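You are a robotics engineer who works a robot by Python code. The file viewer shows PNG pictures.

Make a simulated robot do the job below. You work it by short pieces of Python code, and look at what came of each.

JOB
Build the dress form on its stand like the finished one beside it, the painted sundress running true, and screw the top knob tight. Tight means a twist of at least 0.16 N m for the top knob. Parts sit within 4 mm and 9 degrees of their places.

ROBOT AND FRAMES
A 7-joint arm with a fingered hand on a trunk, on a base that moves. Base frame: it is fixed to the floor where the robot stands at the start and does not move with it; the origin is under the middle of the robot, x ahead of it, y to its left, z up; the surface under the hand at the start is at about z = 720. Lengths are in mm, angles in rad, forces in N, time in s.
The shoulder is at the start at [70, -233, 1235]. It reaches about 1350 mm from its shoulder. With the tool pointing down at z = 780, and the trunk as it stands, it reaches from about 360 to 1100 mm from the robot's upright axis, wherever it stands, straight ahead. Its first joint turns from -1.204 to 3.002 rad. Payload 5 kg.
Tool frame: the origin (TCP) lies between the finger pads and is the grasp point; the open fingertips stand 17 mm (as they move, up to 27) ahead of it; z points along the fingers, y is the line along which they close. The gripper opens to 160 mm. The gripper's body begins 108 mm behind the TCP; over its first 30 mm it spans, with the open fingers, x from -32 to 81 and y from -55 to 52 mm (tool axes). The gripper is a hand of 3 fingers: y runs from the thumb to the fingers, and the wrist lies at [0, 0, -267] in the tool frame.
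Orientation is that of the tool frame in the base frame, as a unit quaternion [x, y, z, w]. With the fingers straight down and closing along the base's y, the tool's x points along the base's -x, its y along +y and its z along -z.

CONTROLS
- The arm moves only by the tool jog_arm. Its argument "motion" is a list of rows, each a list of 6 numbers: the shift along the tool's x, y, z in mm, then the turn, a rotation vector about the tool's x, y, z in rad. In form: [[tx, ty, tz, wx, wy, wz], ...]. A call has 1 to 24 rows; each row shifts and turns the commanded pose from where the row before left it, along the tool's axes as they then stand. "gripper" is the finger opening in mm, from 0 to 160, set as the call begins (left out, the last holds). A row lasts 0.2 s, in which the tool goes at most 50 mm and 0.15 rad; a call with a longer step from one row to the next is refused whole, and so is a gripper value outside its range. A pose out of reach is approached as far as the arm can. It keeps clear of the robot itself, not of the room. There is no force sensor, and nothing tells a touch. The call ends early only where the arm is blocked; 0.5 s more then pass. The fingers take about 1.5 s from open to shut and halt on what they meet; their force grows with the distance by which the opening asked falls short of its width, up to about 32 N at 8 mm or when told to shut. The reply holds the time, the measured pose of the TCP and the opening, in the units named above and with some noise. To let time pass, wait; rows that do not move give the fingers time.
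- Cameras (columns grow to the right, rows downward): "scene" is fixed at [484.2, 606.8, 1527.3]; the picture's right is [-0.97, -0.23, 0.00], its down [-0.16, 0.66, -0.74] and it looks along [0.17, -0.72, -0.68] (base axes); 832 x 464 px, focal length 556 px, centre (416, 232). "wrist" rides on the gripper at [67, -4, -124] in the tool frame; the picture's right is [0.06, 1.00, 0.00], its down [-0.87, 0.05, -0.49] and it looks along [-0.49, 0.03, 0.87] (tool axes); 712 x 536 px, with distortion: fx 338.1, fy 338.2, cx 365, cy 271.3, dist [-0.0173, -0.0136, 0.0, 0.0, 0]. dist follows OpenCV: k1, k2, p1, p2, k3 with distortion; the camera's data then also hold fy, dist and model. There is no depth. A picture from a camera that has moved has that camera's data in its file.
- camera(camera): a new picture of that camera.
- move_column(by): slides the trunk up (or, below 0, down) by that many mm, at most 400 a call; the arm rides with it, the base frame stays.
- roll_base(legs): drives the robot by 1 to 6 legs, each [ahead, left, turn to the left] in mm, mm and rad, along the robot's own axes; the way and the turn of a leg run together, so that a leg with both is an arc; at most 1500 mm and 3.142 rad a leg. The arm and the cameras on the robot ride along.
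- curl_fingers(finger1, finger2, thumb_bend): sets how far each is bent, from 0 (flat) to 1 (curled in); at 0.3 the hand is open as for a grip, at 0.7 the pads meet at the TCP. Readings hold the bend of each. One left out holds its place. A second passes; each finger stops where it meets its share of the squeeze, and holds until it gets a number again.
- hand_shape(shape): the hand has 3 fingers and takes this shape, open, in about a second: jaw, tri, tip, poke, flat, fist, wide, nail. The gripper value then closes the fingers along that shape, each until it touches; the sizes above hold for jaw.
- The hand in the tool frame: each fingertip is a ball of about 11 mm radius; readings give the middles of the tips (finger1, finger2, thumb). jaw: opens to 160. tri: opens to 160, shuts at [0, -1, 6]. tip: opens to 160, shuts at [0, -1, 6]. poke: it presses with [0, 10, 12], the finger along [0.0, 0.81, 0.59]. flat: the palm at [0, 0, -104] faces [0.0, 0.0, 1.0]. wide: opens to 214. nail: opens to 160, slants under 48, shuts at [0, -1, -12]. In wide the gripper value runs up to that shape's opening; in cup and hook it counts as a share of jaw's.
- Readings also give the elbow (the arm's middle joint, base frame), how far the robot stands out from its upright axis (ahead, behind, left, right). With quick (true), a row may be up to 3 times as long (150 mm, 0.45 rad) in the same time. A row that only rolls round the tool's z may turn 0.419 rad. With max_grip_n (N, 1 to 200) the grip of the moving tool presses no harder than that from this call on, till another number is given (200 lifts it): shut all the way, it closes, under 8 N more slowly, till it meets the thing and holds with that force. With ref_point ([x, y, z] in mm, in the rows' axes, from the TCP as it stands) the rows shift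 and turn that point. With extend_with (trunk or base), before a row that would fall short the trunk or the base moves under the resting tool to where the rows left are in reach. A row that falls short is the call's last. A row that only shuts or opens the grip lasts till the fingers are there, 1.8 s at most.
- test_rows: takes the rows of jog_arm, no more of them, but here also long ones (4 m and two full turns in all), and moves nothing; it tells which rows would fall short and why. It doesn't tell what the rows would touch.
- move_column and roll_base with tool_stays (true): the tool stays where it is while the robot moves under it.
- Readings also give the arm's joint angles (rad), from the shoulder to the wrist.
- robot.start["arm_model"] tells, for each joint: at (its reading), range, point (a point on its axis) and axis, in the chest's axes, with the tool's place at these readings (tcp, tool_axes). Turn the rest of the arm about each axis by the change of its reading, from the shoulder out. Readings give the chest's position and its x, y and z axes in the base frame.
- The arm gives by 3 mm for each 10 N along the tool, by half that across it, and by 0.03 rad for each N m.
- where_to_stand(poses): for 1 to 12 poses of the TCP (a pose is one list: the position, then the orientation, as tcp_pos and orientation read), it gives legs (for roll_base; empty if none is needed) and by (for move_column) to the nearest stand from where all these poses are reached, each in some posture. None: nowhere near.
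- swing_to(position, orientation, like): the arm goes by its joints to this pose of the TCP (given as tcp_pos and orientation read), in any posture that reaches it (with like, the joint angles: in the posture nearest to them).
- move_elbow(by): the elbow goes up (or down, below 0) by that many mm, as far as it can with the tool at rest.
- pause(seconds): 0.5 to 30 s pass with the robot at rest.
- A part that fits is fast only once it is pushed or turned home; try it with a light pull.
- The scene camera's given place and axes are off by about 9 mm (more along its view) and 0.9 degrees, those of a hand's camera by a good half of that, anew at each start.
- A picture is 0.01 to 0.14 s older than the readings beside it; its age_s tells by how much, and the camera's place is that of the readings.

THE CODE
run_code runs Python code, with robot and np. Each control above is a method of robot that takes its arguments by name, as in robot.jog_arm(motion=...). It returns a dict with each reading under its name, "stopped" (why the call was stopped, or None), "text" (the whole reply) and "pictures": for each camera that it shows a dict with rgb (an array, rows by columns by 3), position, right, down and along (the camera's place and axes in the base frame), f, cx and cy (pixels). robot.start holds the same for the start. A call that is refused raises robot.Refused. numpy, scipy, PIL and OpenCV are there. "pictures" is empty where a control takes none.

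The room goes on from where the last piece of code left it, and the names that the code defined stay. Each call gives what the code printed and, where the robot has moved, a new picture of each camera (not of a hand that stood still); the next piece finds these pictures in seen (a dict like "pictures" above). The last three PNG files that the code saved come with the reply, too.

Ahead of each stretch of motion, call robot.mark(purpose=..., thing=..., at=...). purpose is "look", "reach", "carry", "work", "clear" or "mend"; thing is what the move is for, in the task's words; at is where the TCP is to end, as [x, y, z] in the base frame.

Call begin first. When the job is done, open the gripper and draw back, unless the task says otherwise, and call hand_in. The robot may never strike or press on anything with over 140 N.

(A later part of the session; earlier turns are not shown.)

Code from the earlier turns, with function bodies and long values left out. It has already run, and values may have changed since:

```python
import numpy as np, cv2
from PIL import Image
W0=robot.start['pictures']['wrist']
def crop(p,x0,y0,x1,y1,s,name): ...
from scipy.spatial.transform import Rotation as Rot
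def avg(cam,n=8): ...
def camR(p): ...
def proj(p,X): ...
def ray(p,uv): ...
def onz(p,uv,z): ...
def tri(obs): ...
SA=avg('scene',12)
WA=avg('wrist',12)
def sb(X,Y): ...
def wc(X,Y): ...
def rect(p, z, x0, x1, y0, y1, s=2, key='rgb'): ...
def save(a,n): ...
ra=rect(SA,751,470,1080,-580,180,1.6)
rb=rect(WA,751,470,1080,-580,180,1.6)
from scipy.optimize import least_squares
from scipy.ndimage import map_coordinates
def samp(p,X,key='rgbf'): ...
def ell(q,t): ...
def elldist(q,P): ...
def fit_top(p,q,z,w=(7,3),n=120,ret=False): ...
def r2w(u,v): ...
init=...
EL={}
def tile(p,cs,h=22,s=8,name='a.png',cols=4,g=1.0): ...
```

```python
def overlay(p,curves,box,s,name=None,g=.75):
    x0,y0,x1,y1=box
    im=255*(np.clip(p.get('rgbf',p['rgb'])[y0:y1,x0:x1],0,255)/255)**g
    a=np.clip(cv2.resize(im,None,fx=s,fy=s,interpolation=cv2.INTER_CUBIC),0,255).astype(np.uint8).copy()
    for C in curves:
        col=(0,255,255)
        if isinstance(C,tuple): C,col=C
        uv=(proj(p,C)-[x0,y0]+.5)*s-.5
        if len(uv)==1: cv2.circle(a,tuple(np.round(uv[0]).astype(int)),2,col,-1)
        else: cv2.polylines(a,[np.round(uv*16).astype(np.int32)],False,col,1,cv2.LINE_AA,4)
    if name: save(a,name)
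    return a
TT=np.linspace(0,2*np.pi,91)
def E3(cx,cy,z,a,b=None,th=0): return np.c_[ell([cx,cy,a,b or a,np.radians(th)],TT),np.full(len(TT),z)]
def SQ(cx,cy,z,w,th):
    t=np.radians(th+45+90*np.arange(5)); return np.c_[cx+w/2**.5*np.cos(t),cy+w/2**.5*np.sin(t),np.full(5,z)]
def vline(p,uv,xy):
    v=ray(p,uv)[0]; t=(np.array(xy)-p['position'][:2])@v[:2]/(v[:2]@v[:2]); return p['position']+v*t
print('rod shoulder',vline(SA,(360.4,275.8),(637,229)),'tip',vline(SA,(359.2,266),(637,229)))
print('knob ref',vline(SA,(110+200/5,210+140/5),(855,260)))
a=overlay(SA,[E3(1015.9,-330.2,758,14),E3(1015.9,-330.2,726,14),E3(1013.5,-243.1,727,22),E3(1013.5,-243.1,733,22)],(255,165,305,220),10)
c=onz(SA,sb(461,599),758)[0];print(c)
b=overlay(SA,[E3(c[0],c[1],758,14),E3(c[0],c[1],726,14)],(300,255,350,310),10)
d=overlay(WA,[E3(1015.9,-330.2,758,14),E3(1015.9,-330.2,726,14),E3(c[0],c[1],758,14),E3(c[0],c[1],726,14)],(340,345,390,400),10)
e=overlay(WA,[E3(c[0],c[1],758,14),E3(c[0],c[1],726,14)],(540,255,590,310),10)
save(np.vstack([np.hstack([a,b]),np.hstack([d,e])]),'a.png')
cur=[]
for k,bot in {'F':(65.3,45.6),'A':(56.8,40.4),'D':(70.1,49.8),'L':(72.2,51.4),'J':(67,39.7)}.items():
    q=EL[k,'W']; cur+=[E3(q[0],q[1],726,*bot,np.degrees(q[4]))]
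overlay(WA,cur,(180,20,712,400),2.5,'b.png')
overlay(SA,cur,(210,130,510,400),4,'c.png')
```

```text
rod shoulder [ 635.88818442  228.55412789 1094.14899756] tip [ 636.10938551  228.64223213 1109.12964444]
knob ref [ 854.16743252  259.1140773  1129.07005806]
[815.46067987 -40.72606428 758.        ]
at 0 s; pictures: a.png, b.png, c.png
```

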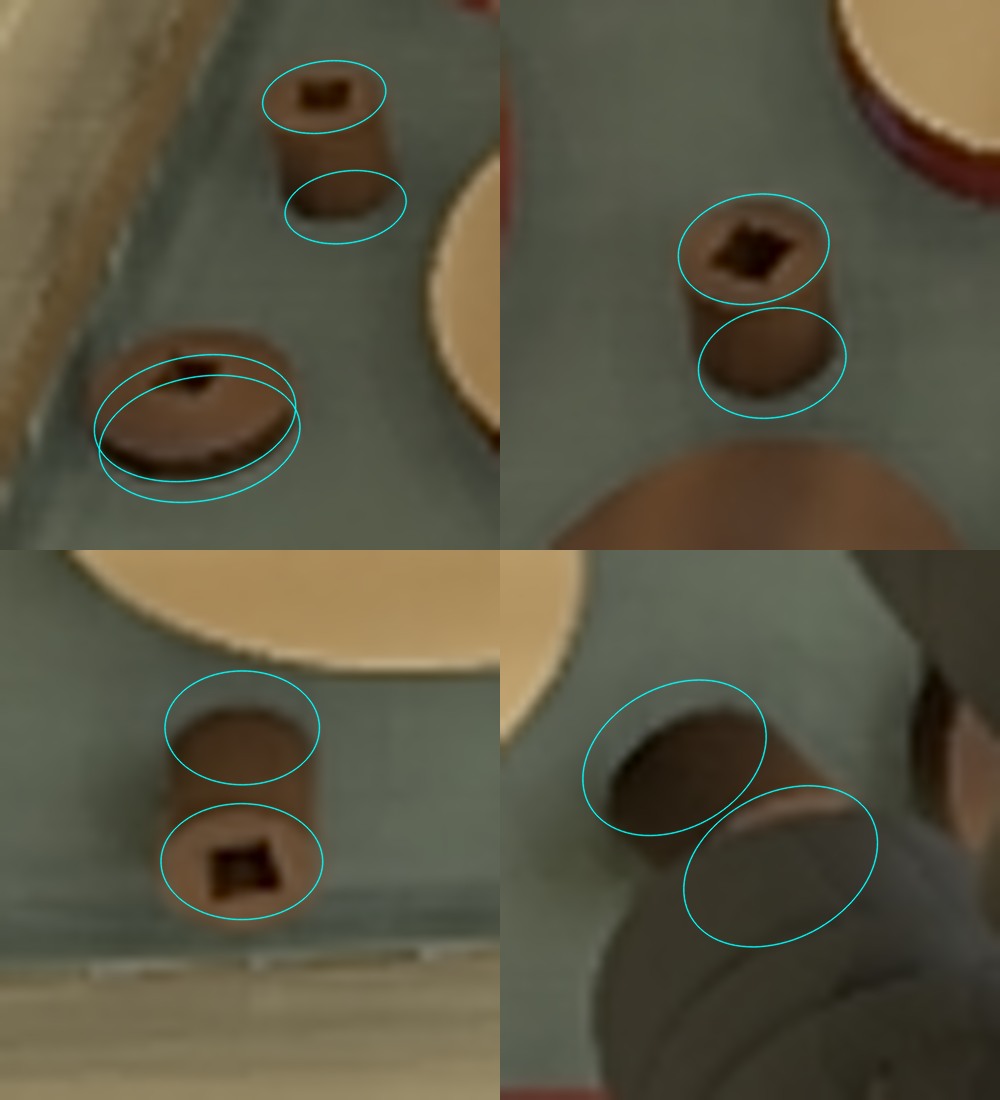

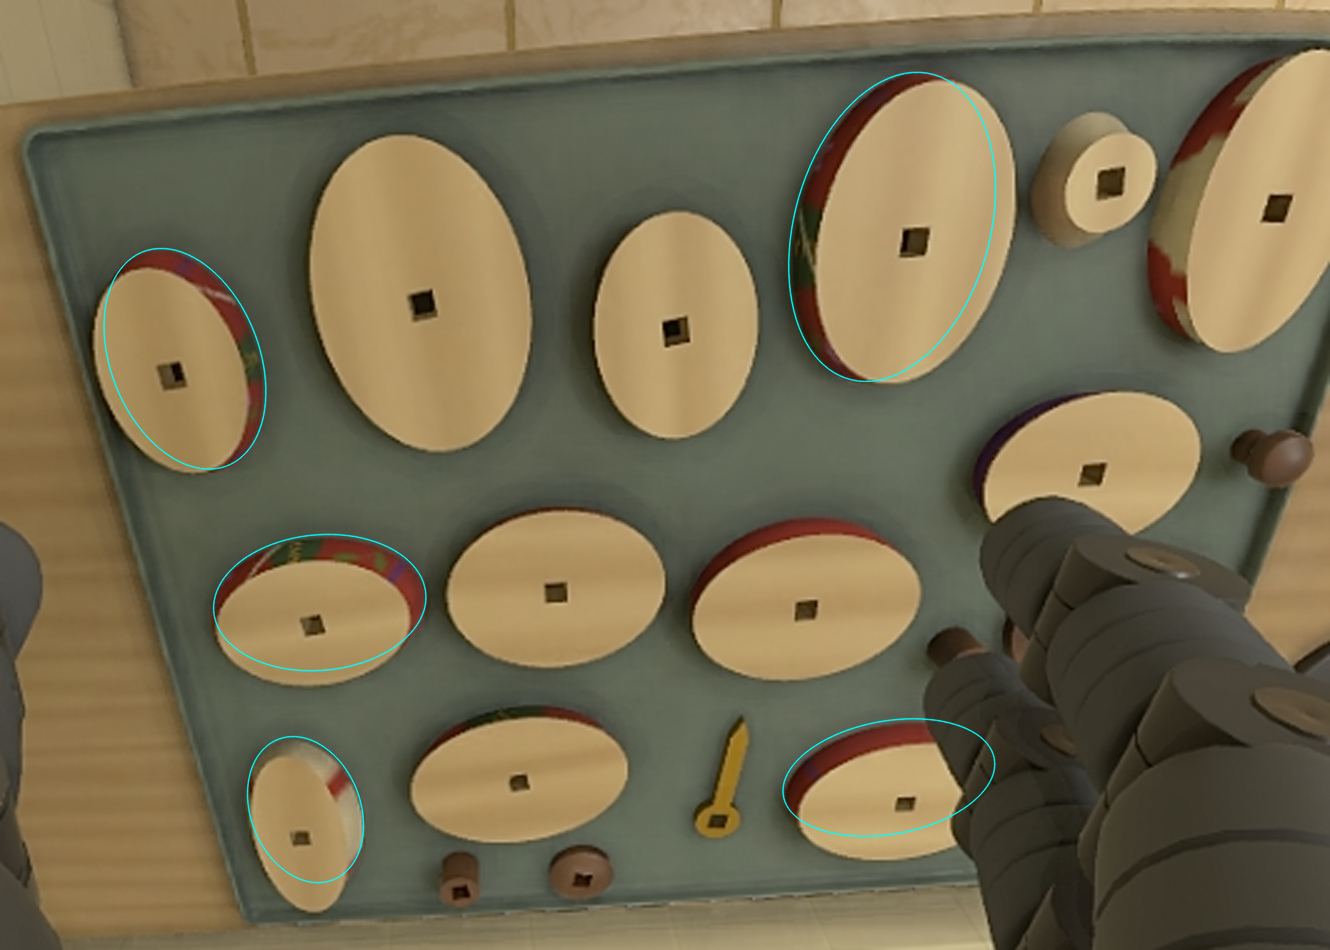

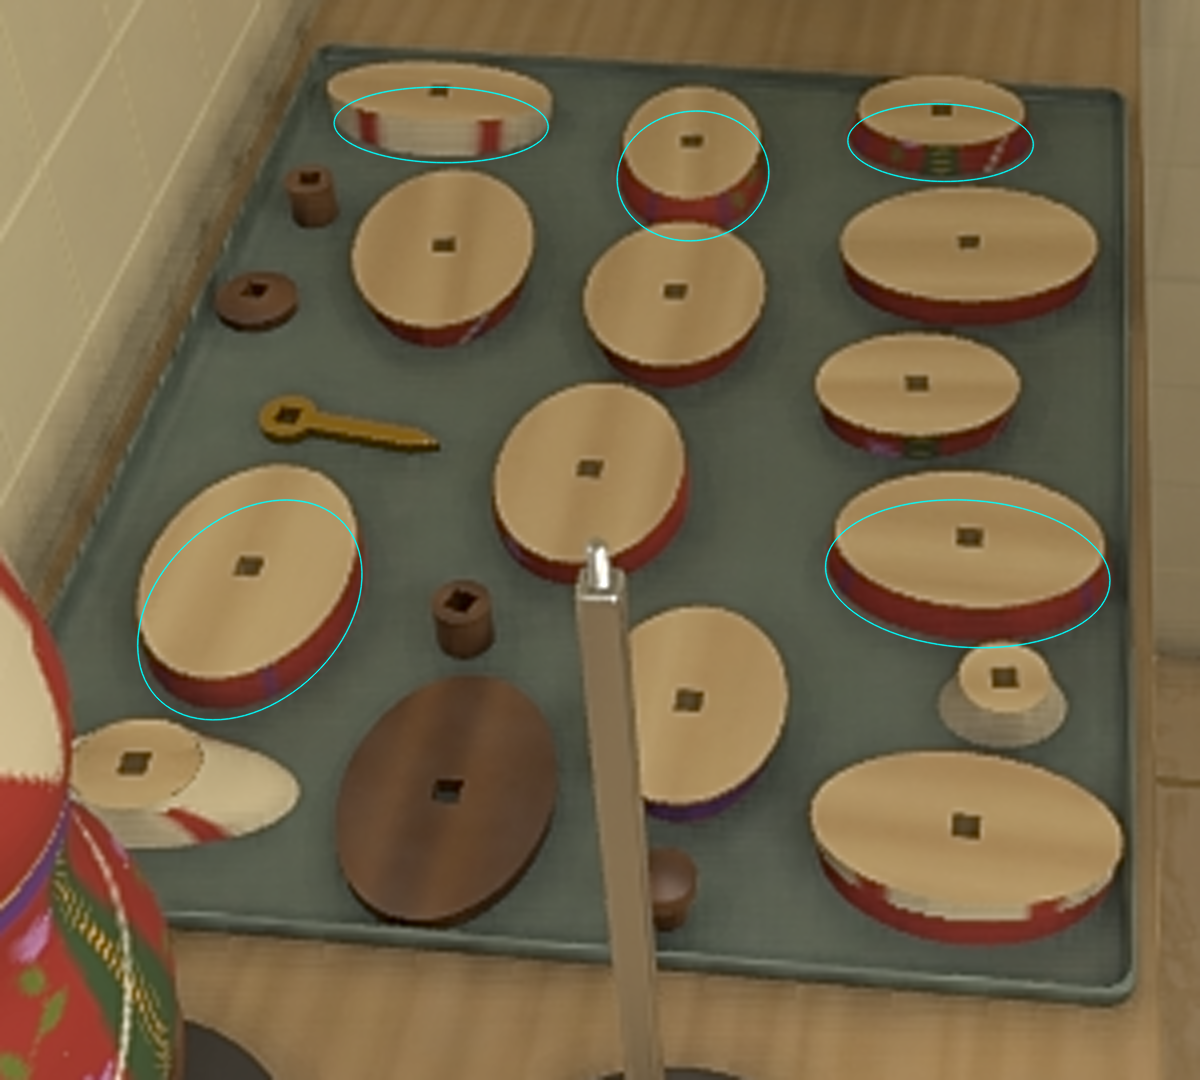

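```python
print('side wall foot',onz(SA,[(505,297),(600,305),(715,314)],0).round())
print('table corners',onz(SA,[(297,113),(495,121),(500,460),(135,460)],725).round())
print('wrist table',onz(WA,[(54,80),(200,400),(570,392)],725).round())
# profile: (a,b) at top of each slice
order=['K','B','L','D','F','A','C','I','G','H','E','J','M','N']
top={k:tuple(EL[k,'W'][2:4]) for k in order if k!='M'}; top['M']=(29,26)
bot={order[i]:top[order[i-1]] for i in range(1,14)}; bot['K']=(66,47)
def unwrap(p,cx,cy,th,z0,z1,ab0,ab1,n=720,m=40,g=.7):
    t=np.linspace(-np.pi,np.pi,n); out=np.zeros((m,n,3))
    for j,f in enumerate(np.linspace(1.08,-.08,m)):
        a=ab0[0]+(ab1[0]-ab0[0])*f;b=ab0[1]+(ab1[1]-ab0[1])*f
        q=[cx,cy,a,b,th]; E=ell(q,t+np.pi/2); T=ell(q,t+np.pi/2+1e-3)-E; Nn=np.c_[T[:,1],-T[:,0]]; Nn/=np.linalg.norm(Nn,axis=1)[:,None]
        E0=ell([cx,cy,*ab0,th],t+np.pi/2);E1=ell([cx,cy,*ab1,th],t+np.pi/2)
        nz=-((E1-E0)*Nn).sum(1)/(z1-z0)
        X=np.c_[E,np.full(n,z0+(z1-z0)*f)]; v=p['position']-X; v/=np.linalg.norm(v,axis=1)[:,None]
        vis=(v*np.c_[Nn,nz]).sum(1)>0.06
        out[j]=samp(p,X)*vis[:,None]
    return (255*(np.clip(out,0,255)/255)**g).astype(np.uint8)
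# th so that t=0 (ellipse param 90 deg) is the supposed front
front={'K':196.3,'B':285.9,'L':7.3,'D':278.5,'F':194.8,'A':101.6,'C':105.4,'I':187,'G':189,'H':189.2,'E':276,'J':96.9}
rows=[]
for k in order[::-1]:
    if k not in front: continue
    r=[]
    for nm,p in (('S',SA),('W',WA)):
        q=EL[k,nm] if not (k=='A' and nm=='S') else EL[k,'W']
        r.append(unwrap(p,q[0],q[1],np.radians(front[k]-90),731,751,bot[k],top[k],n=1300,m=42))
    r=np.vstack(r+[np.full((3,1300,3),255,np.uint8)]).copy(); cv2.putText(r,k,(5,30),0,1,(0,255,255),2); rows.append(r)
save(np.vstack(rows),'a.png')
cur=[E3(855,260,734,79)]
z=799
cur.append(E3(855,260,z,66,47,98))
for k in order:
    z+=20; cur.append(E3(855,260,z,*top[k],98))
overlay(SA,cur,(110,210,330,464),5,'b.png')
```

```text
side wall foot [[ 481. -749.    0.]
 [ 148. -791.    0.]
 [-243. -843.    0.]]
table corners [[1125. -641.  725.]
 [ 584. -728.  725.]
 [ 452.  211.  725.]
 [ 975.  337.  725.]]
wrist table [[ 586. -731.  725.]
 [1139. -647.  725.]
 [1073.   78.  725.]]
at 0 s; pictures: a.png, b.png
```

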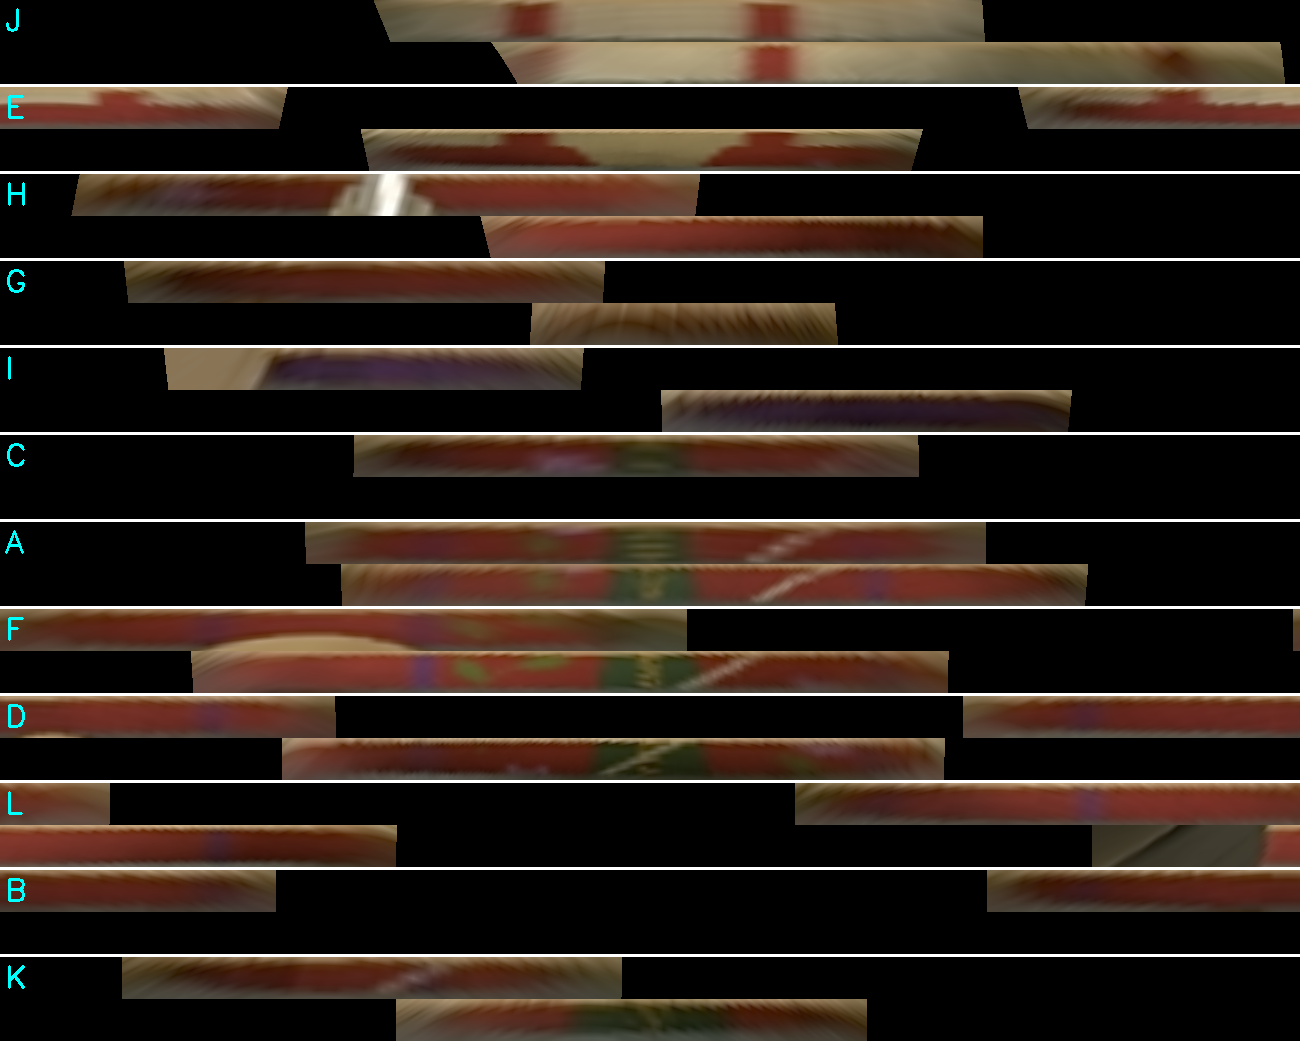

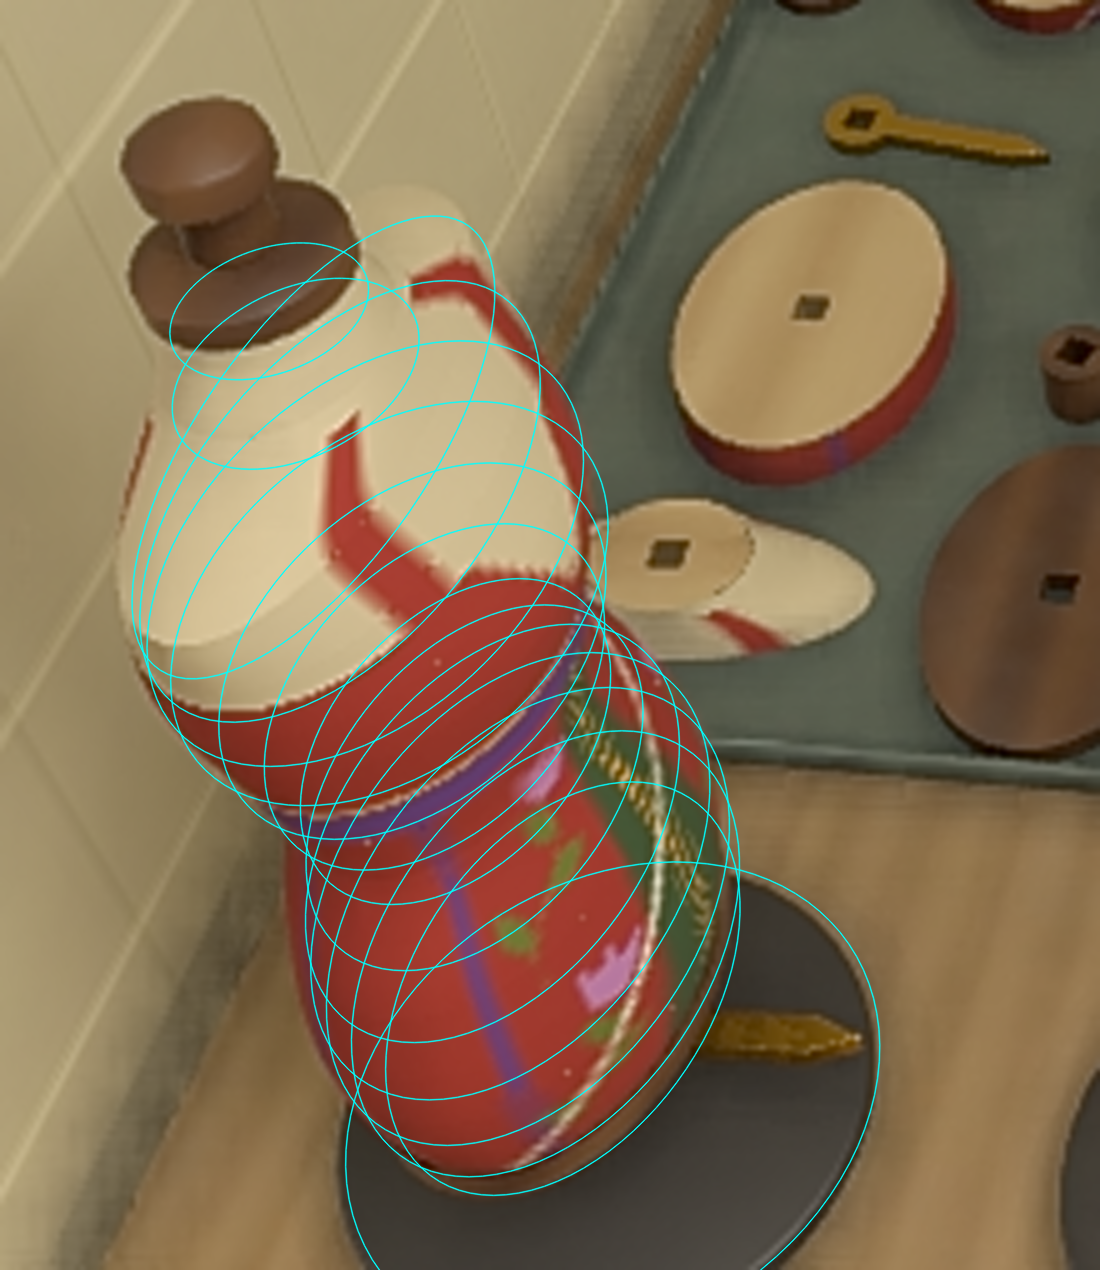

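```python
def pose_of(r): return np.array(r['tcp_pos'],float),Rot.from_quat(r['orientation']).as_matrix()
P0,R0=pose_of(robot.start)
print('cam in tool',R0.T@(W0['position']-P0)); print(R0.T@camR(W0))
def ball(p,c,r):
    v=c-p['position']; d=np.linalg.norm(v); v=v/d; a=np.cross(v,[0.3,0.2,1]); a/=np.linalg.norm(a); b=np.cross(v,a)
    rr=r*np.sqrt(1-(r/d)**2); cc=c-v*r*r/d
    return cc+rr*(np.cos(TT)[:,None]*a+np.sin(TT)[:,None]*b)
tips=[P0+R0@np.array(t) for t in robot.start['fingertips']]
overlay(WA,[ball(WA,t,11) for t in tips],(0,150,712,536),2,'a.png',g=.55)
overlay(SA,[ball(SA,t,11) for t in tips],(400,0,520,120),7,'b.png',g=.55)
ims=[]
for p,(x,y,z) in [(SA,(815.5,-40.7,758)),(SA,(1015.9,-330.2,758)),(WA,(1017,-330.2,758)),(WA,(636.6,-371.6,751)),(WA,(640.6,-248,751)),(WA,(560.9,-60,751)),(SA,(636,228.6,1094)),(WA,(1013.5,-243.1,744.9))]:
    a=rect(p,z,x-17.5,x+17.5,y-17.5,y+17.5,10,'rgbf'); ims.append((255*(np.clip(a[:350,:350],0,255)/255)**.6).astype(np.uint8))
save(np.vstack([np.hstack(ims[:4]),np.hstack(ims[4:])]),'c.png')
```

```text
cam in tool [  67.3          -4.40316279 -124.21860633]
[[ 0.06250928 -0.86950238 -0.48995735]
 [ 0.99804042  0.0558421   0.02823093]
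 [ 0.00281338 -0.49076193  0.87128916]]
at 0 s; pictures: a.png, b.png, c.png
```

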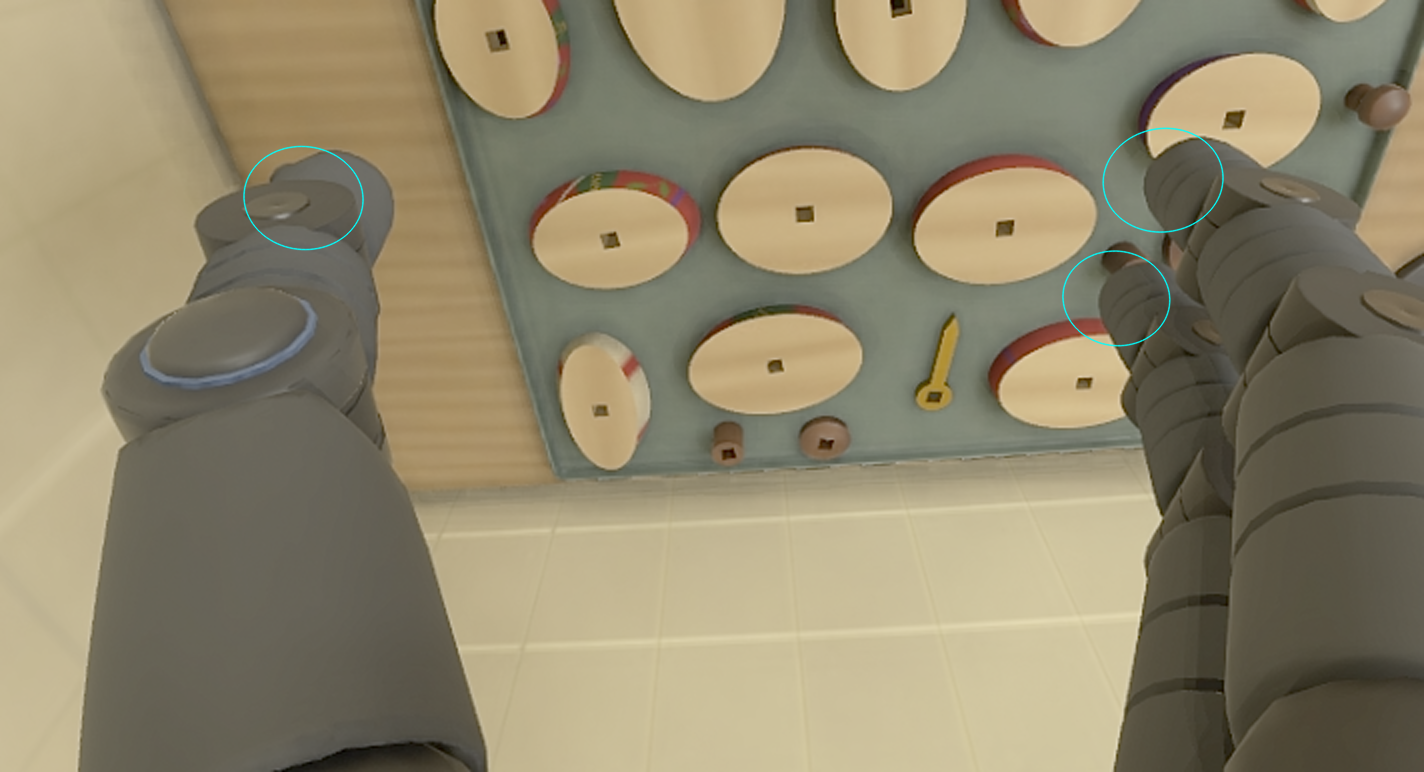

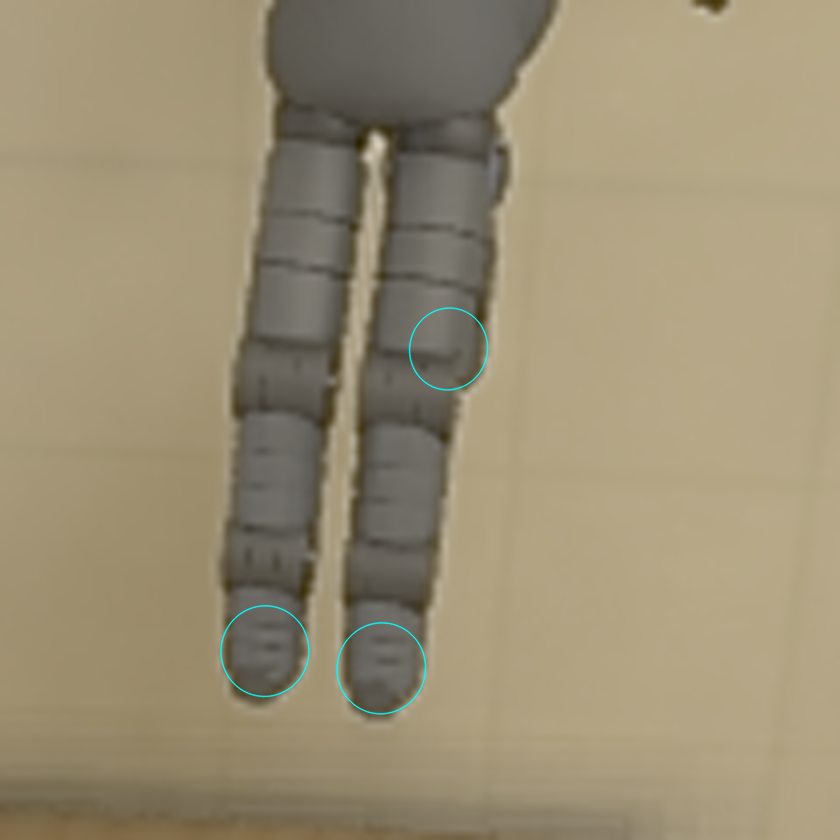

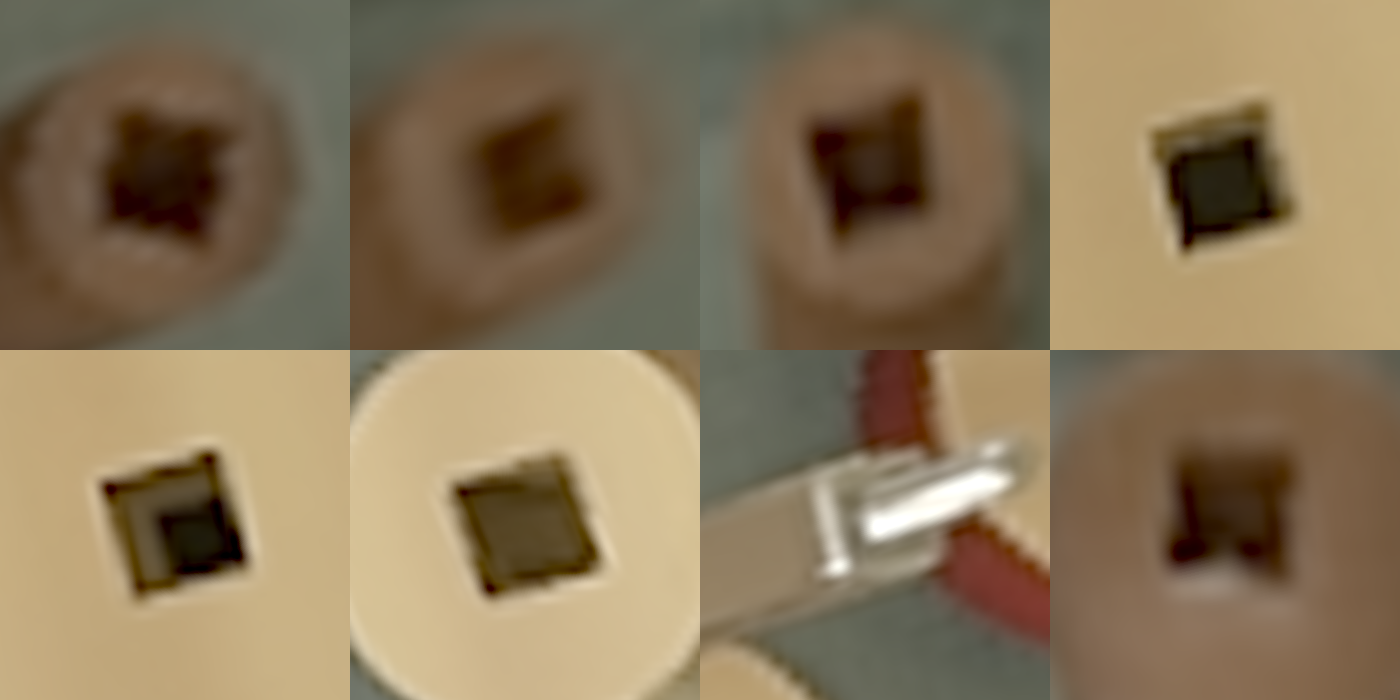

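```python
def Rt(phi,tilt):
    f=np.radians(phi);t=np.radians(tilt); xh=np.array([np.cos(f),np.sin(f),0]); dn=np.array([0,0,-1.])
    x=xh*np.cos(t)+dn*np.sin(t); z=-xh*np.sin(t)+dn*np.cos(t); return np.c_[x,np.cross(z,x),z]
def rv(R): return Rot.from_matrix(R).as_rotvec()
def ex(w): return Rot.from_rotvec(w).as_matrix()
def Rz(d): return ex([0,0,np.radians(d)])
def ang(R):
    y=R[:,1]; phi=np.degrees(np.arctan2(y[1],y[0]))+90
    return phi%360,np.degrees(np.arctan2(-R[2,0],-R[2,2])),np.degrees(np.arcsin(y[2]))
CMD={'p':P0.copy(),'R':Rt(180,0),'phi':180.}
LOG=[]; LAST=robot.start
def plan(wps,v=46,w=.14,rnd=35,acc=18,start=None):
    """wps: list of (pos, R[, phi unwrapped]); a rounded path with eased ends -> list of poses"""
    s0=start or CMD
    nodes=[(s0['p'],s0['R'],s0['phi'])]
    for q in wps:
        p,R=np.array(q[0],float),q[1]
        ph=q[2] if len(q)>2 else nodes[-1][2]+((ang(R)[0]-nodes[-1][2]+180)%360-180)
        nodes.append((p,R,ph))
    V=np.array([np.r_[p,np.radians(ph),rv(Rt(ph,0).T@R)] for p,R,ph in nodes])
    def dist(d): return np.maximum(np.linalg.norm(d[...,:3],axis=-1),np.linalg.norm(d[...,3:],axis=-1)*v/w)
    pts=[V[0]]
    for i in range(1,len(V)-1):
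        a,b,c=V[i-1],V[i],V[i+1]; r=rnd[i-1] if hasattr(rnd,'__len__') else rnd
        ra=min(r/max(dist(b-a),1e-6),.5 if i>1 else .7); rc=min(r/max(dist(c-b),1e-6),.5 if i<len(V)-2 else .7)
        A=b+(a-b)*ra;C=b+(c-b)*rc
        for t in np.linspace(0,1,15): pts.append((1-t)**2*A+2*t*(1-t)*b+t*t*C)
    pts.append(V[-1]); pts=np.array(pts)
    s=np.r_[0,np.cumsum(dist(np.diff(pts,axis=0)))]; L=s[-1]
    n=1
    while True:
        st=np.minimum(v,acc*np.minimum(np.arange(1,n+1),np.arange(n,0,-1))).astype(float)
        if st.sum()>=L: break
        n+=1
    ss=np.cumsum(st)/st.sum()*L
    Q=np.stack([np.interp(ss,s,pts[:,j]) for j in range(7)],1)
    return [(q[:3],Rt(np.degrees(q[3]),0)@ex(q[4:]),np.degrees(q[3])) for q in Q]
def torows(poses,start=None):
    s0=start or CMD; p,R=s0['p'],s0['R']; rows=[]
    for q in poses:
        rows.append([float(x) for x in np.r_[R.T@(q[0]-p),rv(R.T@q[1])]]); p,R=q[0],q[1]
    return rows
def brief(r):
    p,R=pose_of(r)
    print('t',r['time_s'],'tcp',p,'ang',np.round(ang(R),2),'| err',(p-CMD['p']).round(1),np.degrees(rv(R@CMD['R'].T)).round(2),'w',r['width'],'stop',r['stopped'])
    print('   tips',r['fingertips'],'q',r['joint angles'],'elbow',r['elbow'],'out',r['stands out'])
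def run(poses,quiet=False,**kw):
    global LAST
    nc=int(np.ceil(len(poses)/24)); per=int(np.ceil(len(poses)/nc))
    for i in range(0,len(poses),per):
        ch=poses[i:i+per]; r=robot.jog_arm(motion=torows(ch),**kw)
        CMD.update(p=ch[-1][0].copy(),R=ch[-1][1].copy(),phi=ch[-1][2]); LAST=r
        LOG.append(({k:v for k,v in r.items() if k!='pictures'},dict(CMD)))
        if r['stopped']: print('STOPPED',r['text']); break
    if not quiet: brief(r)
    return r
def go(wps,v=46,w=.14,rnd=35,acc=18,**kw): return run(plan(wps,v,w,rnd,acc),**kw)
def grip(g,**kw): return run([(CMD['p'],CMD['R'],CMD['phi'])],gripper=g,**kw)
def test(wps,**kw):
    ps=plan(wps,**kw); 
    if len(ps)>24: ps=[ps[i] for i in np.unique(np.linspace(0,len(ps)-1,24).round().astype(int))]
    r=robot.test_rows(motion=torows(ps)); print(len(ps),r['text']); return r
SHOTS={}
def shot(name,n=4):
    p=avg('wrist',n); p['r']={k:v for k,v in LAST.items() if k!='pictures'}; p['cmd']=dict(CMD); s=avg('scene',n); SHOTS[name]=(p,s); return p,s
WA['r']={k:v for k,v in robot.start.items() if k!='pictures'}; WA['cmd']=dict(CMD); SHOTS['start']=(WA,SA)
R=Rt(260,24)
r=test([([815,-45,860],R)])
print(r.keys())
```

```text
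13 would fall short: row 12, 13 (row 12: joint 1, 2 at its end (1 is at the shoulder); short by 30.0 mm and 0.105 rad; another posture of the arm reaches the last pose; with extend_with the robot looks for a place from which the rows are in reach)
fingertips at the last pose, as now bent (base frame): [[723.0, -40.0, 849.0], [728.0, -13.0, 861.0], [904.0, -59.0, 857.0]]
dict_keys(['stopped', 'text', 'would fall short', 'fingertips at the last pose, as now bent (base frame)', 'pictures'])
at 0 s; pictures: scene, wrist
```

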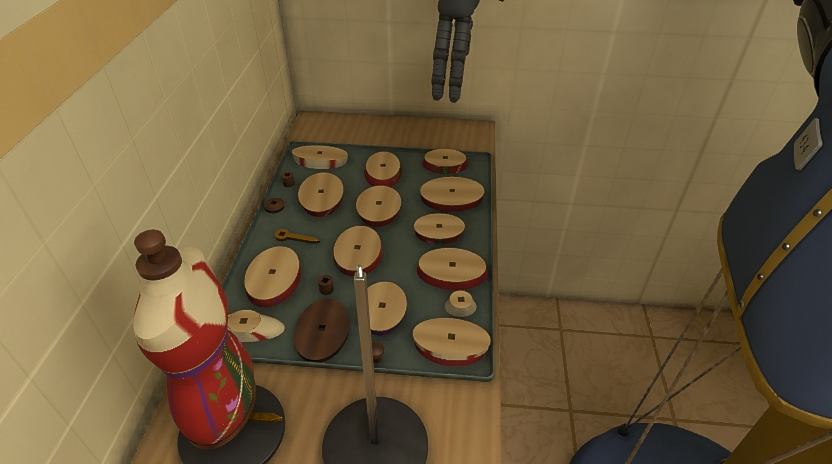

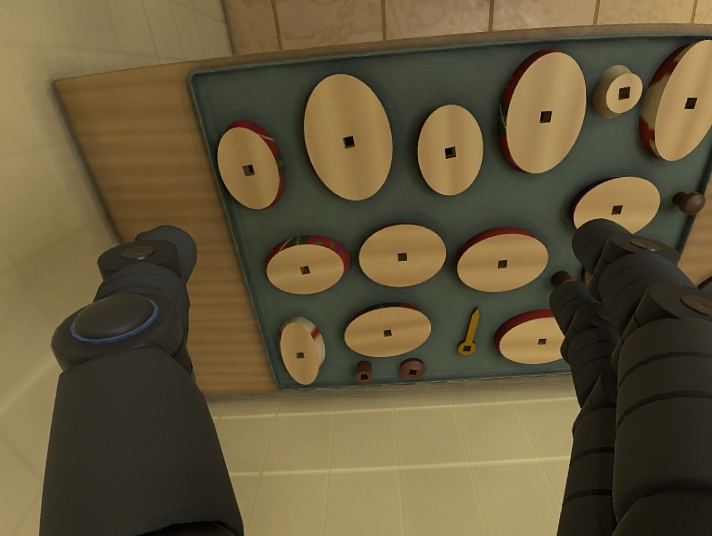

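```python
AM=robot.start['arm_model']
Aq=np.array(AM['at']);Arng=np.array(AM['range']);Apt=np.array(AM['point']);Aax=np.array(AM['axis']);Aax/=np.linalg.norm(Aax,axis=1)[:,None]
Atcp=np.array(AM['tcp']);AR=np.array(AM['tool_axes']).T
u,s,vt=np.linalg.svd(AR);AR=u@vt
def rod(a,t):
    K=np.array([[0,-a[2],a[1]],[a[2],0,-a[0]],[-a[1],a[0],0]]); return np.eye(3)+np.sin(t)*K+(1-np.cos(t))*K@K
def fk(q):
    R=np.eye(3);t=np.zeros(3);P=[];A=[]
    for i in range(7):
        P.append(R@Apt[i]+t);A.append(R@Aax[i]); Ri=rod(Aax[i],q[i]-Aq[i]); t=R@(Apt[i]-Ri@Apt[i])+t; R=R@Ri
    p=R@Atcp+t; P=np.array(P);A=np.array(A)
    J=np.vstack([np.cross(A,p-P).T,A.T*300]); return p,R@AR,J,P
def ik(p,R,q0,it=60,lim=False):
    q=np.array(q0,float)
    for i in range(it):
        pp,RR,J,P=fk(q); e=np.r_[p-pp,300*rv(R@RR.T)]
        if np.linalg.norm(e)<.05: return q,True
        d=J.T@np.linalg.solve(J@J.T+25*np.eye(6),e); d*=min(1,.3/np.abs(d).max()); q=q+d
        if lim: q=np.clip(q,Arng[:,0],Arng[:,1])
    return q,False
def margin(q): return np.minimum(q-Arng[:,0],Arng[:,1]-q)
def selfmotion(p,R,q0,n=45,ds=.07):
    q,ok=ik(p,R,q0)
    if not ok: return []
    out=[q]
    for sg in (1,-1):
        qq=q.copy();prev=None;br=[]
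        for i in range(n):
            nv=np.linalg.svd(fk(qq)[2])[2][-1]
            if prev is None: nv=nv*sg*np.sign(nv[1]+1e-9)
            elif nv@prev<0: nv=-nv
            prev=nv; qq,ok=ik(p,R,qq+ds*nv)
            if not ok: break
            br.append(qq)
        out=out+br if sg==1 else br[::-1]+out
    return out
CH=np.array(robot.start['chest position'])
np.set_printoptions(suppress=True,linewidth=170,precision=3)
for nm,p,R in [('start',P0,R0),('sp2',np.array([815,-45,750]),Rt(260,24)),('top278',np.array([637,215,1130]),Rt(278,16)),('low278',np.array([637,215,760]),Rt(278,24))]:
    print(nm)
    for q in selfmotion(p-CH,R,Aq)[::5]:
        print('  ',q.round(2),'m',margin(q).min().round(2),'elbow',(fk(q)[3][3]+CH).round())
```

```text
start
   [-1.94  2.38  2.58  2.   -2.35  0.04  1.09] m -0.88 elbow [ 473. -606. 1115.]
   [-1.81  2.27  2.35  2.02 -2.17  0.11  1.05] m -0.7 elbow [ 446. -646. 1173.]
   [-1.65  2.19  2.1   2.03 -2.01  0.16  1.03] m -0.54 elbow [ 423. -670. 1230.]
   [-1.47  2.15  1.85  2.04 -1.87  0.22  1.03] m -0.4 elbow [ 403. -683. 1283.]
   [-1.28  2.13  1.59  2.05 -1.73  0.27  1.02] m -0.27 elbow [ 385. -688. 1335.]
   [-1.09  2.14  1.33  2.06 -1.6   0.31  1.03] m -0.13 elbow [ 369. -685. 1386.]
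   [-0.9   2.18  1.08  2.07 -1.46  0.36  1.04] m 0.01 elbow [ 353. -674. 1440.]
   [-0.74  2.25  0.84  2.09 -1.29  0.41  1.06] m 0.17 elbow [ 338. -652. 1498.]
   [-0.6   2.35  0.61  2.1  -1.1   0.46  1.1 ] m 0.22 elbow [ 324. -616. 1559.]
   [-0.49  2.48  0.4   2.11 -0.88  0.51  1.14] m 0.08 elbow [ 313. -565. 1619.]
   [-0.43  2.63  0.22  2.12 -0.65  0.54  1.2 ] m -0.07 elbow [ 308. -498. 1671.]
   [-0.4   2.8   0.05  2.13 -0.4   0.57  1.26] m -0.23 elbow [ 309. -419. 1709.]
   [-0.41  2.96 -0.1   2.13 -0.14  0.58  1.33] m -0.4 elbow [ 319. -335. 1729.]
   [-0.44  3.13 -0.26  2.13  0.12  0.59  1.4 ] m -0.56 elbow [ 337. -249. 1730.]
   [-0.49  3.28 -0.41  2.13  0.38  0.57  1.47] m -0.72 elbow [ 361. -168. 1712.]
   [-0.57  3.42 -0.58  2.12  0.62  0.55  1.53] m -0.86 elbow [ 390.  -95. 1677.]
   [-0.68  3.55 -0.77  2.11  0.86  0.51  1.59] m -0.98 elbow [ 421.  -34. 1627.]
   [-0.82  3.64 -0.97  2.1   1.09  0.46  1.63] m -1.08 elbow [ 453.   11. 1567.]
   [-0.97  3.71 -1.18  2.09  1.29  0.41  1.67] m -1.15 elbow [ 482.   42. 1501.]
sp2
   [-2.35  2.83  2.64  1.5  -1.81 -0.58 -0.64] m -1.2 elbow [ 477. -391.  882.]
   [-2.27  2.71  2.42  1.53 -1.63 -0.43 -0.62] m -1.11 elbow [ 488. -445.  926.]
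   [-2.15  2.62  2.19  1.56 -1.47 -0.29 -0.59] m -1.0 elbow [ 502. -486.  980.]
   [-2.02  2.56  1.95  1.59 -1.31 -0.16 -0.54] m -0.87 elbow [ 516. -513. 1039.]
   [-1.87  2.53  1.71  1.61 -1.16 -0.06 -0.47] m -0.72 elbow [ 530. -526. 1101.]
   [-1.72  2.53  1.46  1.64 -1.    0.03 -0.4 ] m -0.57 elbow [ 543. -527. 1164.]
   [-1.57  2.55  1.22  1.66 -0.83  0.11 -0.32] m -0.42 elbow [ 555. -516. 1226.]
   [-1.43  2.61  0.99  1.67 -0.64  0.18 -0.22] m -0.28 elbow [ 566. -492. 1287.]
   [-1.31  2.69  0.77  1.69 -0.45  0.23 -0.12] m -0.16 elbow [ 575. -454. 1343.]
   [-1.22  2.8   0.57  1.69 -0.23  0.26 -0.  ] m -0.23 elbow [ 582. -403. 1393.]
   [-1.15  2.92  0.37  1.7  -0.01  0.27  0.12] m -0.36 elbow [ 586. -341. 1430.]
   [-1.11  3.06  0.19  1.7   0.22  0.26  0.25] m -0.5 elbow [ 587. -270. 1453.]
   [-1.1   3.21  0.01  1.69  0.44  0.23  0.37] m -0.64 elbow [ 584. -194. 1458.]
   [-1.11  3.36 -0.17  1.67  0.67  0.17  0.49] m -0.79 elbow [ 578. -119. 1446.]
   [-1.16  3.5  -0.37  1.65  0.87  0.09  0.6 ] m -0.93 elbow [ 569.  -49. 1417.]
   [-1.23  3.63 -0.58  1.63  1.07 -0.    0.69] m -1.06 elbow [ 556.   11. 1374.]
   [-1.34  3.73 -0.81  1.6   1.24 -0.11  0.76] m -1.17 elbow [ 543.   58. 1322.]
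   [-1.46  3.81 -1.05  1.57  1.4  -0.23  0.82] m -1.25 elbow [ 529.   90. 1266.]
   [-1.61  3.86 -1.3   1.55  1.54 -0.35  0.86] m -1.29 elbow [ 516.  108. 1209.]
top278
   [-1.87  3.38  2.64  1.62 -2.42 -0.27  0.05] m -0.95 elbow [ 597.  -85. 1110.]
   [-1.78  3.25  2.46  1.65 -2.2  -0.15 -0.03] m -0.74 elbow [ 619. -150. 1149.]
   [-1.68  3.13  2.28  1.68 -2.   -0.01 -0.07] m -0.57 elbow [ 630. -209. 1203.]
   [-1.55  3.04  2.08  1.71 -1.8   0.12 -0.08] m -0.48 elbow [ 630. -256. 1269.]
   [-1.41  2.98  1.89  1.74 -1.59  0.25 -0.07] m -0.41 elbow [ 619. -289. 1341.]
   [-1.26  2.94  1.69  1.77 -1.38  0.37 -0.04] m -0.38 elbow [ 597. -307. 1415.]
   [-1.1   2.93  1.49  1.8  -1.17  0.47  0.02] m -0.37 elbow [ 567. -311. 1486.]
   [-0.96  2.95  1.3   1.82 -0.94  0.55  0.1 ] m -0.39 elbow [ 530. -301. 1551.]
   [-0.82  3.    1.12  1.84 -0.7   0.61  0.18] m -0.43 elbow [ 489. -279. 1607.]
   [-0.7   3.06  0.95  1.85 -0.45  0.65  0.28] m -0.5 elbow [ 445. -245. 1654.]
   [-0.59  3.15  0.79  1.86 -0.2   0.68  0.39] m -0.58 elbow [ 402. -201. 1688.]
   [-0.5   3.25  0.63  1.86  0.06  0.68  0.5 ] m -0.69 elbow [ 360. -147. 1709.]
   [-0.43  3.37  0.49  1.86  0.32  0.67  0.61] m -0.81 elbow [ 322.  -86. 1716.]
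   [-0.37  3.5   0.34  1.85  0.58  0.63  0.72] m -0.94 elbow [ 290.  -20. 1707.]
   [-0.34  3.65  0.19  1.83  0.84  0.58  0.82] m -1.08 elbow [ 264.   47. 1683.]
   [-0.33  3.8   0.03  1.81  1.08  0.5   0.9 ] m -1.23 elbow [ 246.  112. 1643.]
   [-0.35  3.95 -0.16  1.78  1.31  0.4   0.97] m -1.38 elbow [ 237.  170. 1591.]
   [-0.41  4.09 -0.37  1.75  1.51  0.3   1.01] m -1.52 elbow [ 236.  215. 1531.]
   [-0.53  4.2  -0.61  1.73  1.68  0.2   1.03] m -1.63 elbow [ 243.  246. 1474.]
low278
   [-2.46  3.23  2.57  1.63 -2.11 -0.75 -0.39] m -1.31 elbow [ 447. -166.  824.]
   [-2.37  3.11  2.39  1.67 -1.89 -0.61 -0.43] m -1.22 elbow [ 482. -229.  853.]
   [-2.25  3.    2.19  1.7  -1.69 -0.48 -0.43] m -1.1 elbow [ 518. -282.  901.]
   [-2.12  2.92  1.99  1.73 -1.5  -0.35 -0.4 ] m -0.96 elbow [ 553. -322.  962.]
   [-1.96  2.88  1.77  1.76 -1.31 -0.23 -0.35] m -0.81 elbow [ 582. -345. 1033.]
   [-1.81  2.86  1.56  1.78 -1.13 -0.13 -0.29] m -0.65 elbow [ 604. -352. 1110.]
   [-1.65  2.88  1.35  1.8  -0.93 -0.04 -0.21] m -0.49 elbow [ 619. -343. 1188.]
   [-1.49  2.93  1.14  1.82 -0.73  0.03 -0.13] m -0.36 elbow [ 624. -317. 1265.]
   [-1.35  3.01  0.94  1.83 -0.52  0.09 -0.03] m -0.44 elbow [ 621. -277. 1337.]
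   [-1.23  3.11  0.76  1.84 -0.3   0.13  0.08] m -0.55 elbow [ 607. -222. 1399.]
   [-1.13  3.24  0.58  1.84 -0.07  0.14  0.19] m -0.68 elbow [ 584. -155. 1447.]
   [-1.05  3.39  0.42  1.84  0.17  0.14  0.3 ] m -0.82 elbow [ 553.  -80. 1477.]
   [-0.99  3.55  0.26  1.83  0.4   0.11  0.41] m -0.98 elbow [ 516.   -2. 1487.]
   [-0.96  3.71  0.09  1.82  0.63  0.06  0.52] m -1.15 elbow [ 475.   74. 1475.]
   [-0.96  3.88 -0.09  1.81  0.85 -0.01  0.62] m -1.31 elbow [ 432.  142. 1444.]
   [-1.01  4.03 -0.3   1.79  1.05 -0.09  0.7 ] m -1.47 elbow [ 393.  197. 1398.]
   [-1.1   4.16 -0.53  1.77  1.22 -0.17  0.76] m -1.59 elbow [ 361.  235. 1345.]
   [-1.25  4.25 -0.79  1.75  1.36 -0.25  0.8 ] m -1.69 elbow [ 337.  258. 1296.]
   [-1.42  4.31 -1.05  1.74  1.47 -0.32  0.83] m -1.74 elbow [ 320.  270. 1253.]
at 0 s; pictures: none, as the robot has not moved
```

```python
# batched kinematics
def rodb(a,t):
    K=np.array([[0,-a[2],a[1]],[a[2],0,-a[0]],[-a[1],a[0],0]]); return np.eye(3)+np.sin(t)[:,None,None]*K+(1-np.cos(t))[:,None,None]*(K@K)
def fkb(Q):
    n=len(Q);R=np.tile(np.eye(3),(n,1,1));t=np.zeros((n,3));P=[];A=[]
    for i in range(7):
        P.append(R@Apt[i]+t);A.append(R@Aax[i]); Ri=rodb(Aax[i],Q[:,i]-Aq[i]); t=np.einsum('nij,nj->ni',R,Apt[i]-Ri@Apt[i])+t; R=R@Ri
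    p=R@Atcp+t;P=np.stack(P,1);A=np.stack(A,1)
    J=np.concatenate([np.cross(A,p[:,None]-P),A*300],2).transpose(0,2,1); return p,R@AR,J,P
def ikb(p,R,Q,it=70,opt=0):
    Q=Q.copy(); mid=Arng.mean(1)
    for i in range(it):
        pp,RR,J,P=fkb(Q); e=np.c_[p-pp,300*Rot.from_matrix(R@RR.transpose(0,2,1)).as_rotvec()]
        JJ=J@J.transpose(0,2,1)+25*np.eye(6)
        z=np.zeros_like(Q)
        if opt and i<it-6:
            lo=Q-Arng[:,0];hi=Arng[:,1]-Q; a=np.exp(-8*lo);b=np.exp(-8*hi); z=opt*(a-b)/(a+b).sum(1,keepdims=True)
        d=z+np.einsum('nji,nj->ni',J,np.linalg.solve(JJ,(e-np.einsum('nij,nj->ni',J,z))[...,None])[...,0])
        d*=np.minimum(1,.3/np.abs(d).max(1))[:,None]; Q=Q+d
        if not opt: Q=np.clip(Q,Arng[:,0],Arng[:,1])
    return Q,np.linalg.norm(e,axis=1)<1,P
rng=np.random.default_rng(0)
for dz in (0,300):
  for nm,p,R in [('start',P0,R0),('sp2',np.array([815,-45,750]),Rt(260,24)),('top278',np.array([637,215,1130]),Rt(278,16)),('low278',np.array([637,215,760]),Rt(278,24)),('top188',np.array([637,215,1130]),Rt(188,16)),('J',np.array([980,-440,750]),Rt(187,0))]:
    Q,ok,P=ikb(p-CH-[0,0,dz],R,rng.uniform(Arng[:,0],Arng[:,1],(300,7)))
    Q=Q[ok];P=P[ok]; m=margin(Q).min(1); print(dz,nm,ok.sum()); used=[]
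    for i in np.argsort(-m):
        if all(np.abs(Q[i]-u).max()>1.2 for u in used):
            used.append(Q[i]); print('    ',Q[i].round(2),m[i].round(2),(P[i,3]+CH+[0,0,dz]).round())
```

```text
0 start 124
     [-0.64  2.31  0.68  2.09 -1.17  0.44  1.08] 0.25 [ 328. -630. 1538.]
     [ 2.42  0.88 -2.33  2.09 -1.27  0.42  1.07] 0.19 [ 336. -649. 1504.]
     [ 2.54 -0.32  2.51  2.12  0.69  0.54  1.55] 0.06 [ 399.  -76. 1664.]
0 sp2 95
     [ 1.57  0.59 -1.91  1.65 -0.83  0.11 -0.32] 0.64 [ 555. -516. 1224.]
0 top278 54
     [ 2.22  0.18 -1.89  1.83 -0.88  0.57  0.12] 0.58 [ 519. -297. 1567.]
0 low278 64
     [ 1.57  0.24 -1.89  1.81 -0.84 -0.   -0.17] 0.63 [ 622. -333. 1224.]
0 top188 50
     [ 2.34  0.01 -1.9   1.88 -1.07  0.37  1.75] 0.39 [ 479. -204. 1620.]
0 J 117
     [ 1.65  0.51 -2.21  0.91 -1.12  0.42  0.35] 0.35 [ 573. -482. 1257.]
     [ 1.64 -0.07  2.16  0.91  1.14  0.4   2.12] 0.33 [ 631. -224. 1253.]
     [ 0.8   0.16  0.15  1.1   0.02 -1.92 -1.93] 0.09 [ 492. -330.  877.]
300 start 153
     [ 1.84  0.92 -2.24  2.02 -1.09 -0.04  1.03] 0.33 [ 424. -663. 1611.]
     [-1.04  2.45  0.43  2.04 -0.71  0.06  1.14] 0.11 [ 467. -579. 1733.]
     [ 1.99 -0.33  2.49  2.04  0.73  0.05  1.6 ] 0.07 [ 572.  -73. 1730.]
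300 sp2 170
     [ 1.12  0.46 -1.8   1.23 -0.7   0.02 -0.68] 0.77 [ 533. -448. 1302.]
     [ 0.57  0.26 -0.56  1.11 -1.24 -0.67 -1.32] 0.22 [ 394. -362. 1094.]
     [ 0.37 -0.29  0.4   1.23 -0.68 -1.53 -2.57] 0.12 [ 300.  -91. 1043.]
     [ 0.36 -0.35  0.31  1.27  0.28 -1.55  2.84] 0.05 [ 292.  -53. 1052.]
     [ 1.41 -0.39  2.5   1.19  0.89 -0.13  0.78] 0.01 [ 586.  -42. 1423.]
300 top278 79
     [ 1.76  0.15 -1.94  1.82 -0.91  0.11 -0.02] 0.55 [ 622. -282. 1628.]
300 low278 94
     [ 1.02  0.2  -1.73  1.39 -0.83 -0.22 -0.7 ] 0.61 [ 542. -312. 1241.]
     [ 0.24 -0.31 -0.09  1.27 -1.38 -1.42 -1.75] 0.09 [ 232.  -63. 1024.]
300 top188 57
     [ 1.89 -0.07 -2.04  1.88 -1.07 -0.11  1.78] 0.33 [ 603. -158. 1696.]
300 J 77
     [ 0.83  0.17  0.14  0.46 -0.06 -1.3  -1.85] 0.42 [ 501. -336. 1190.]
at 0 s; pictures: none, as the robot has not moved
```

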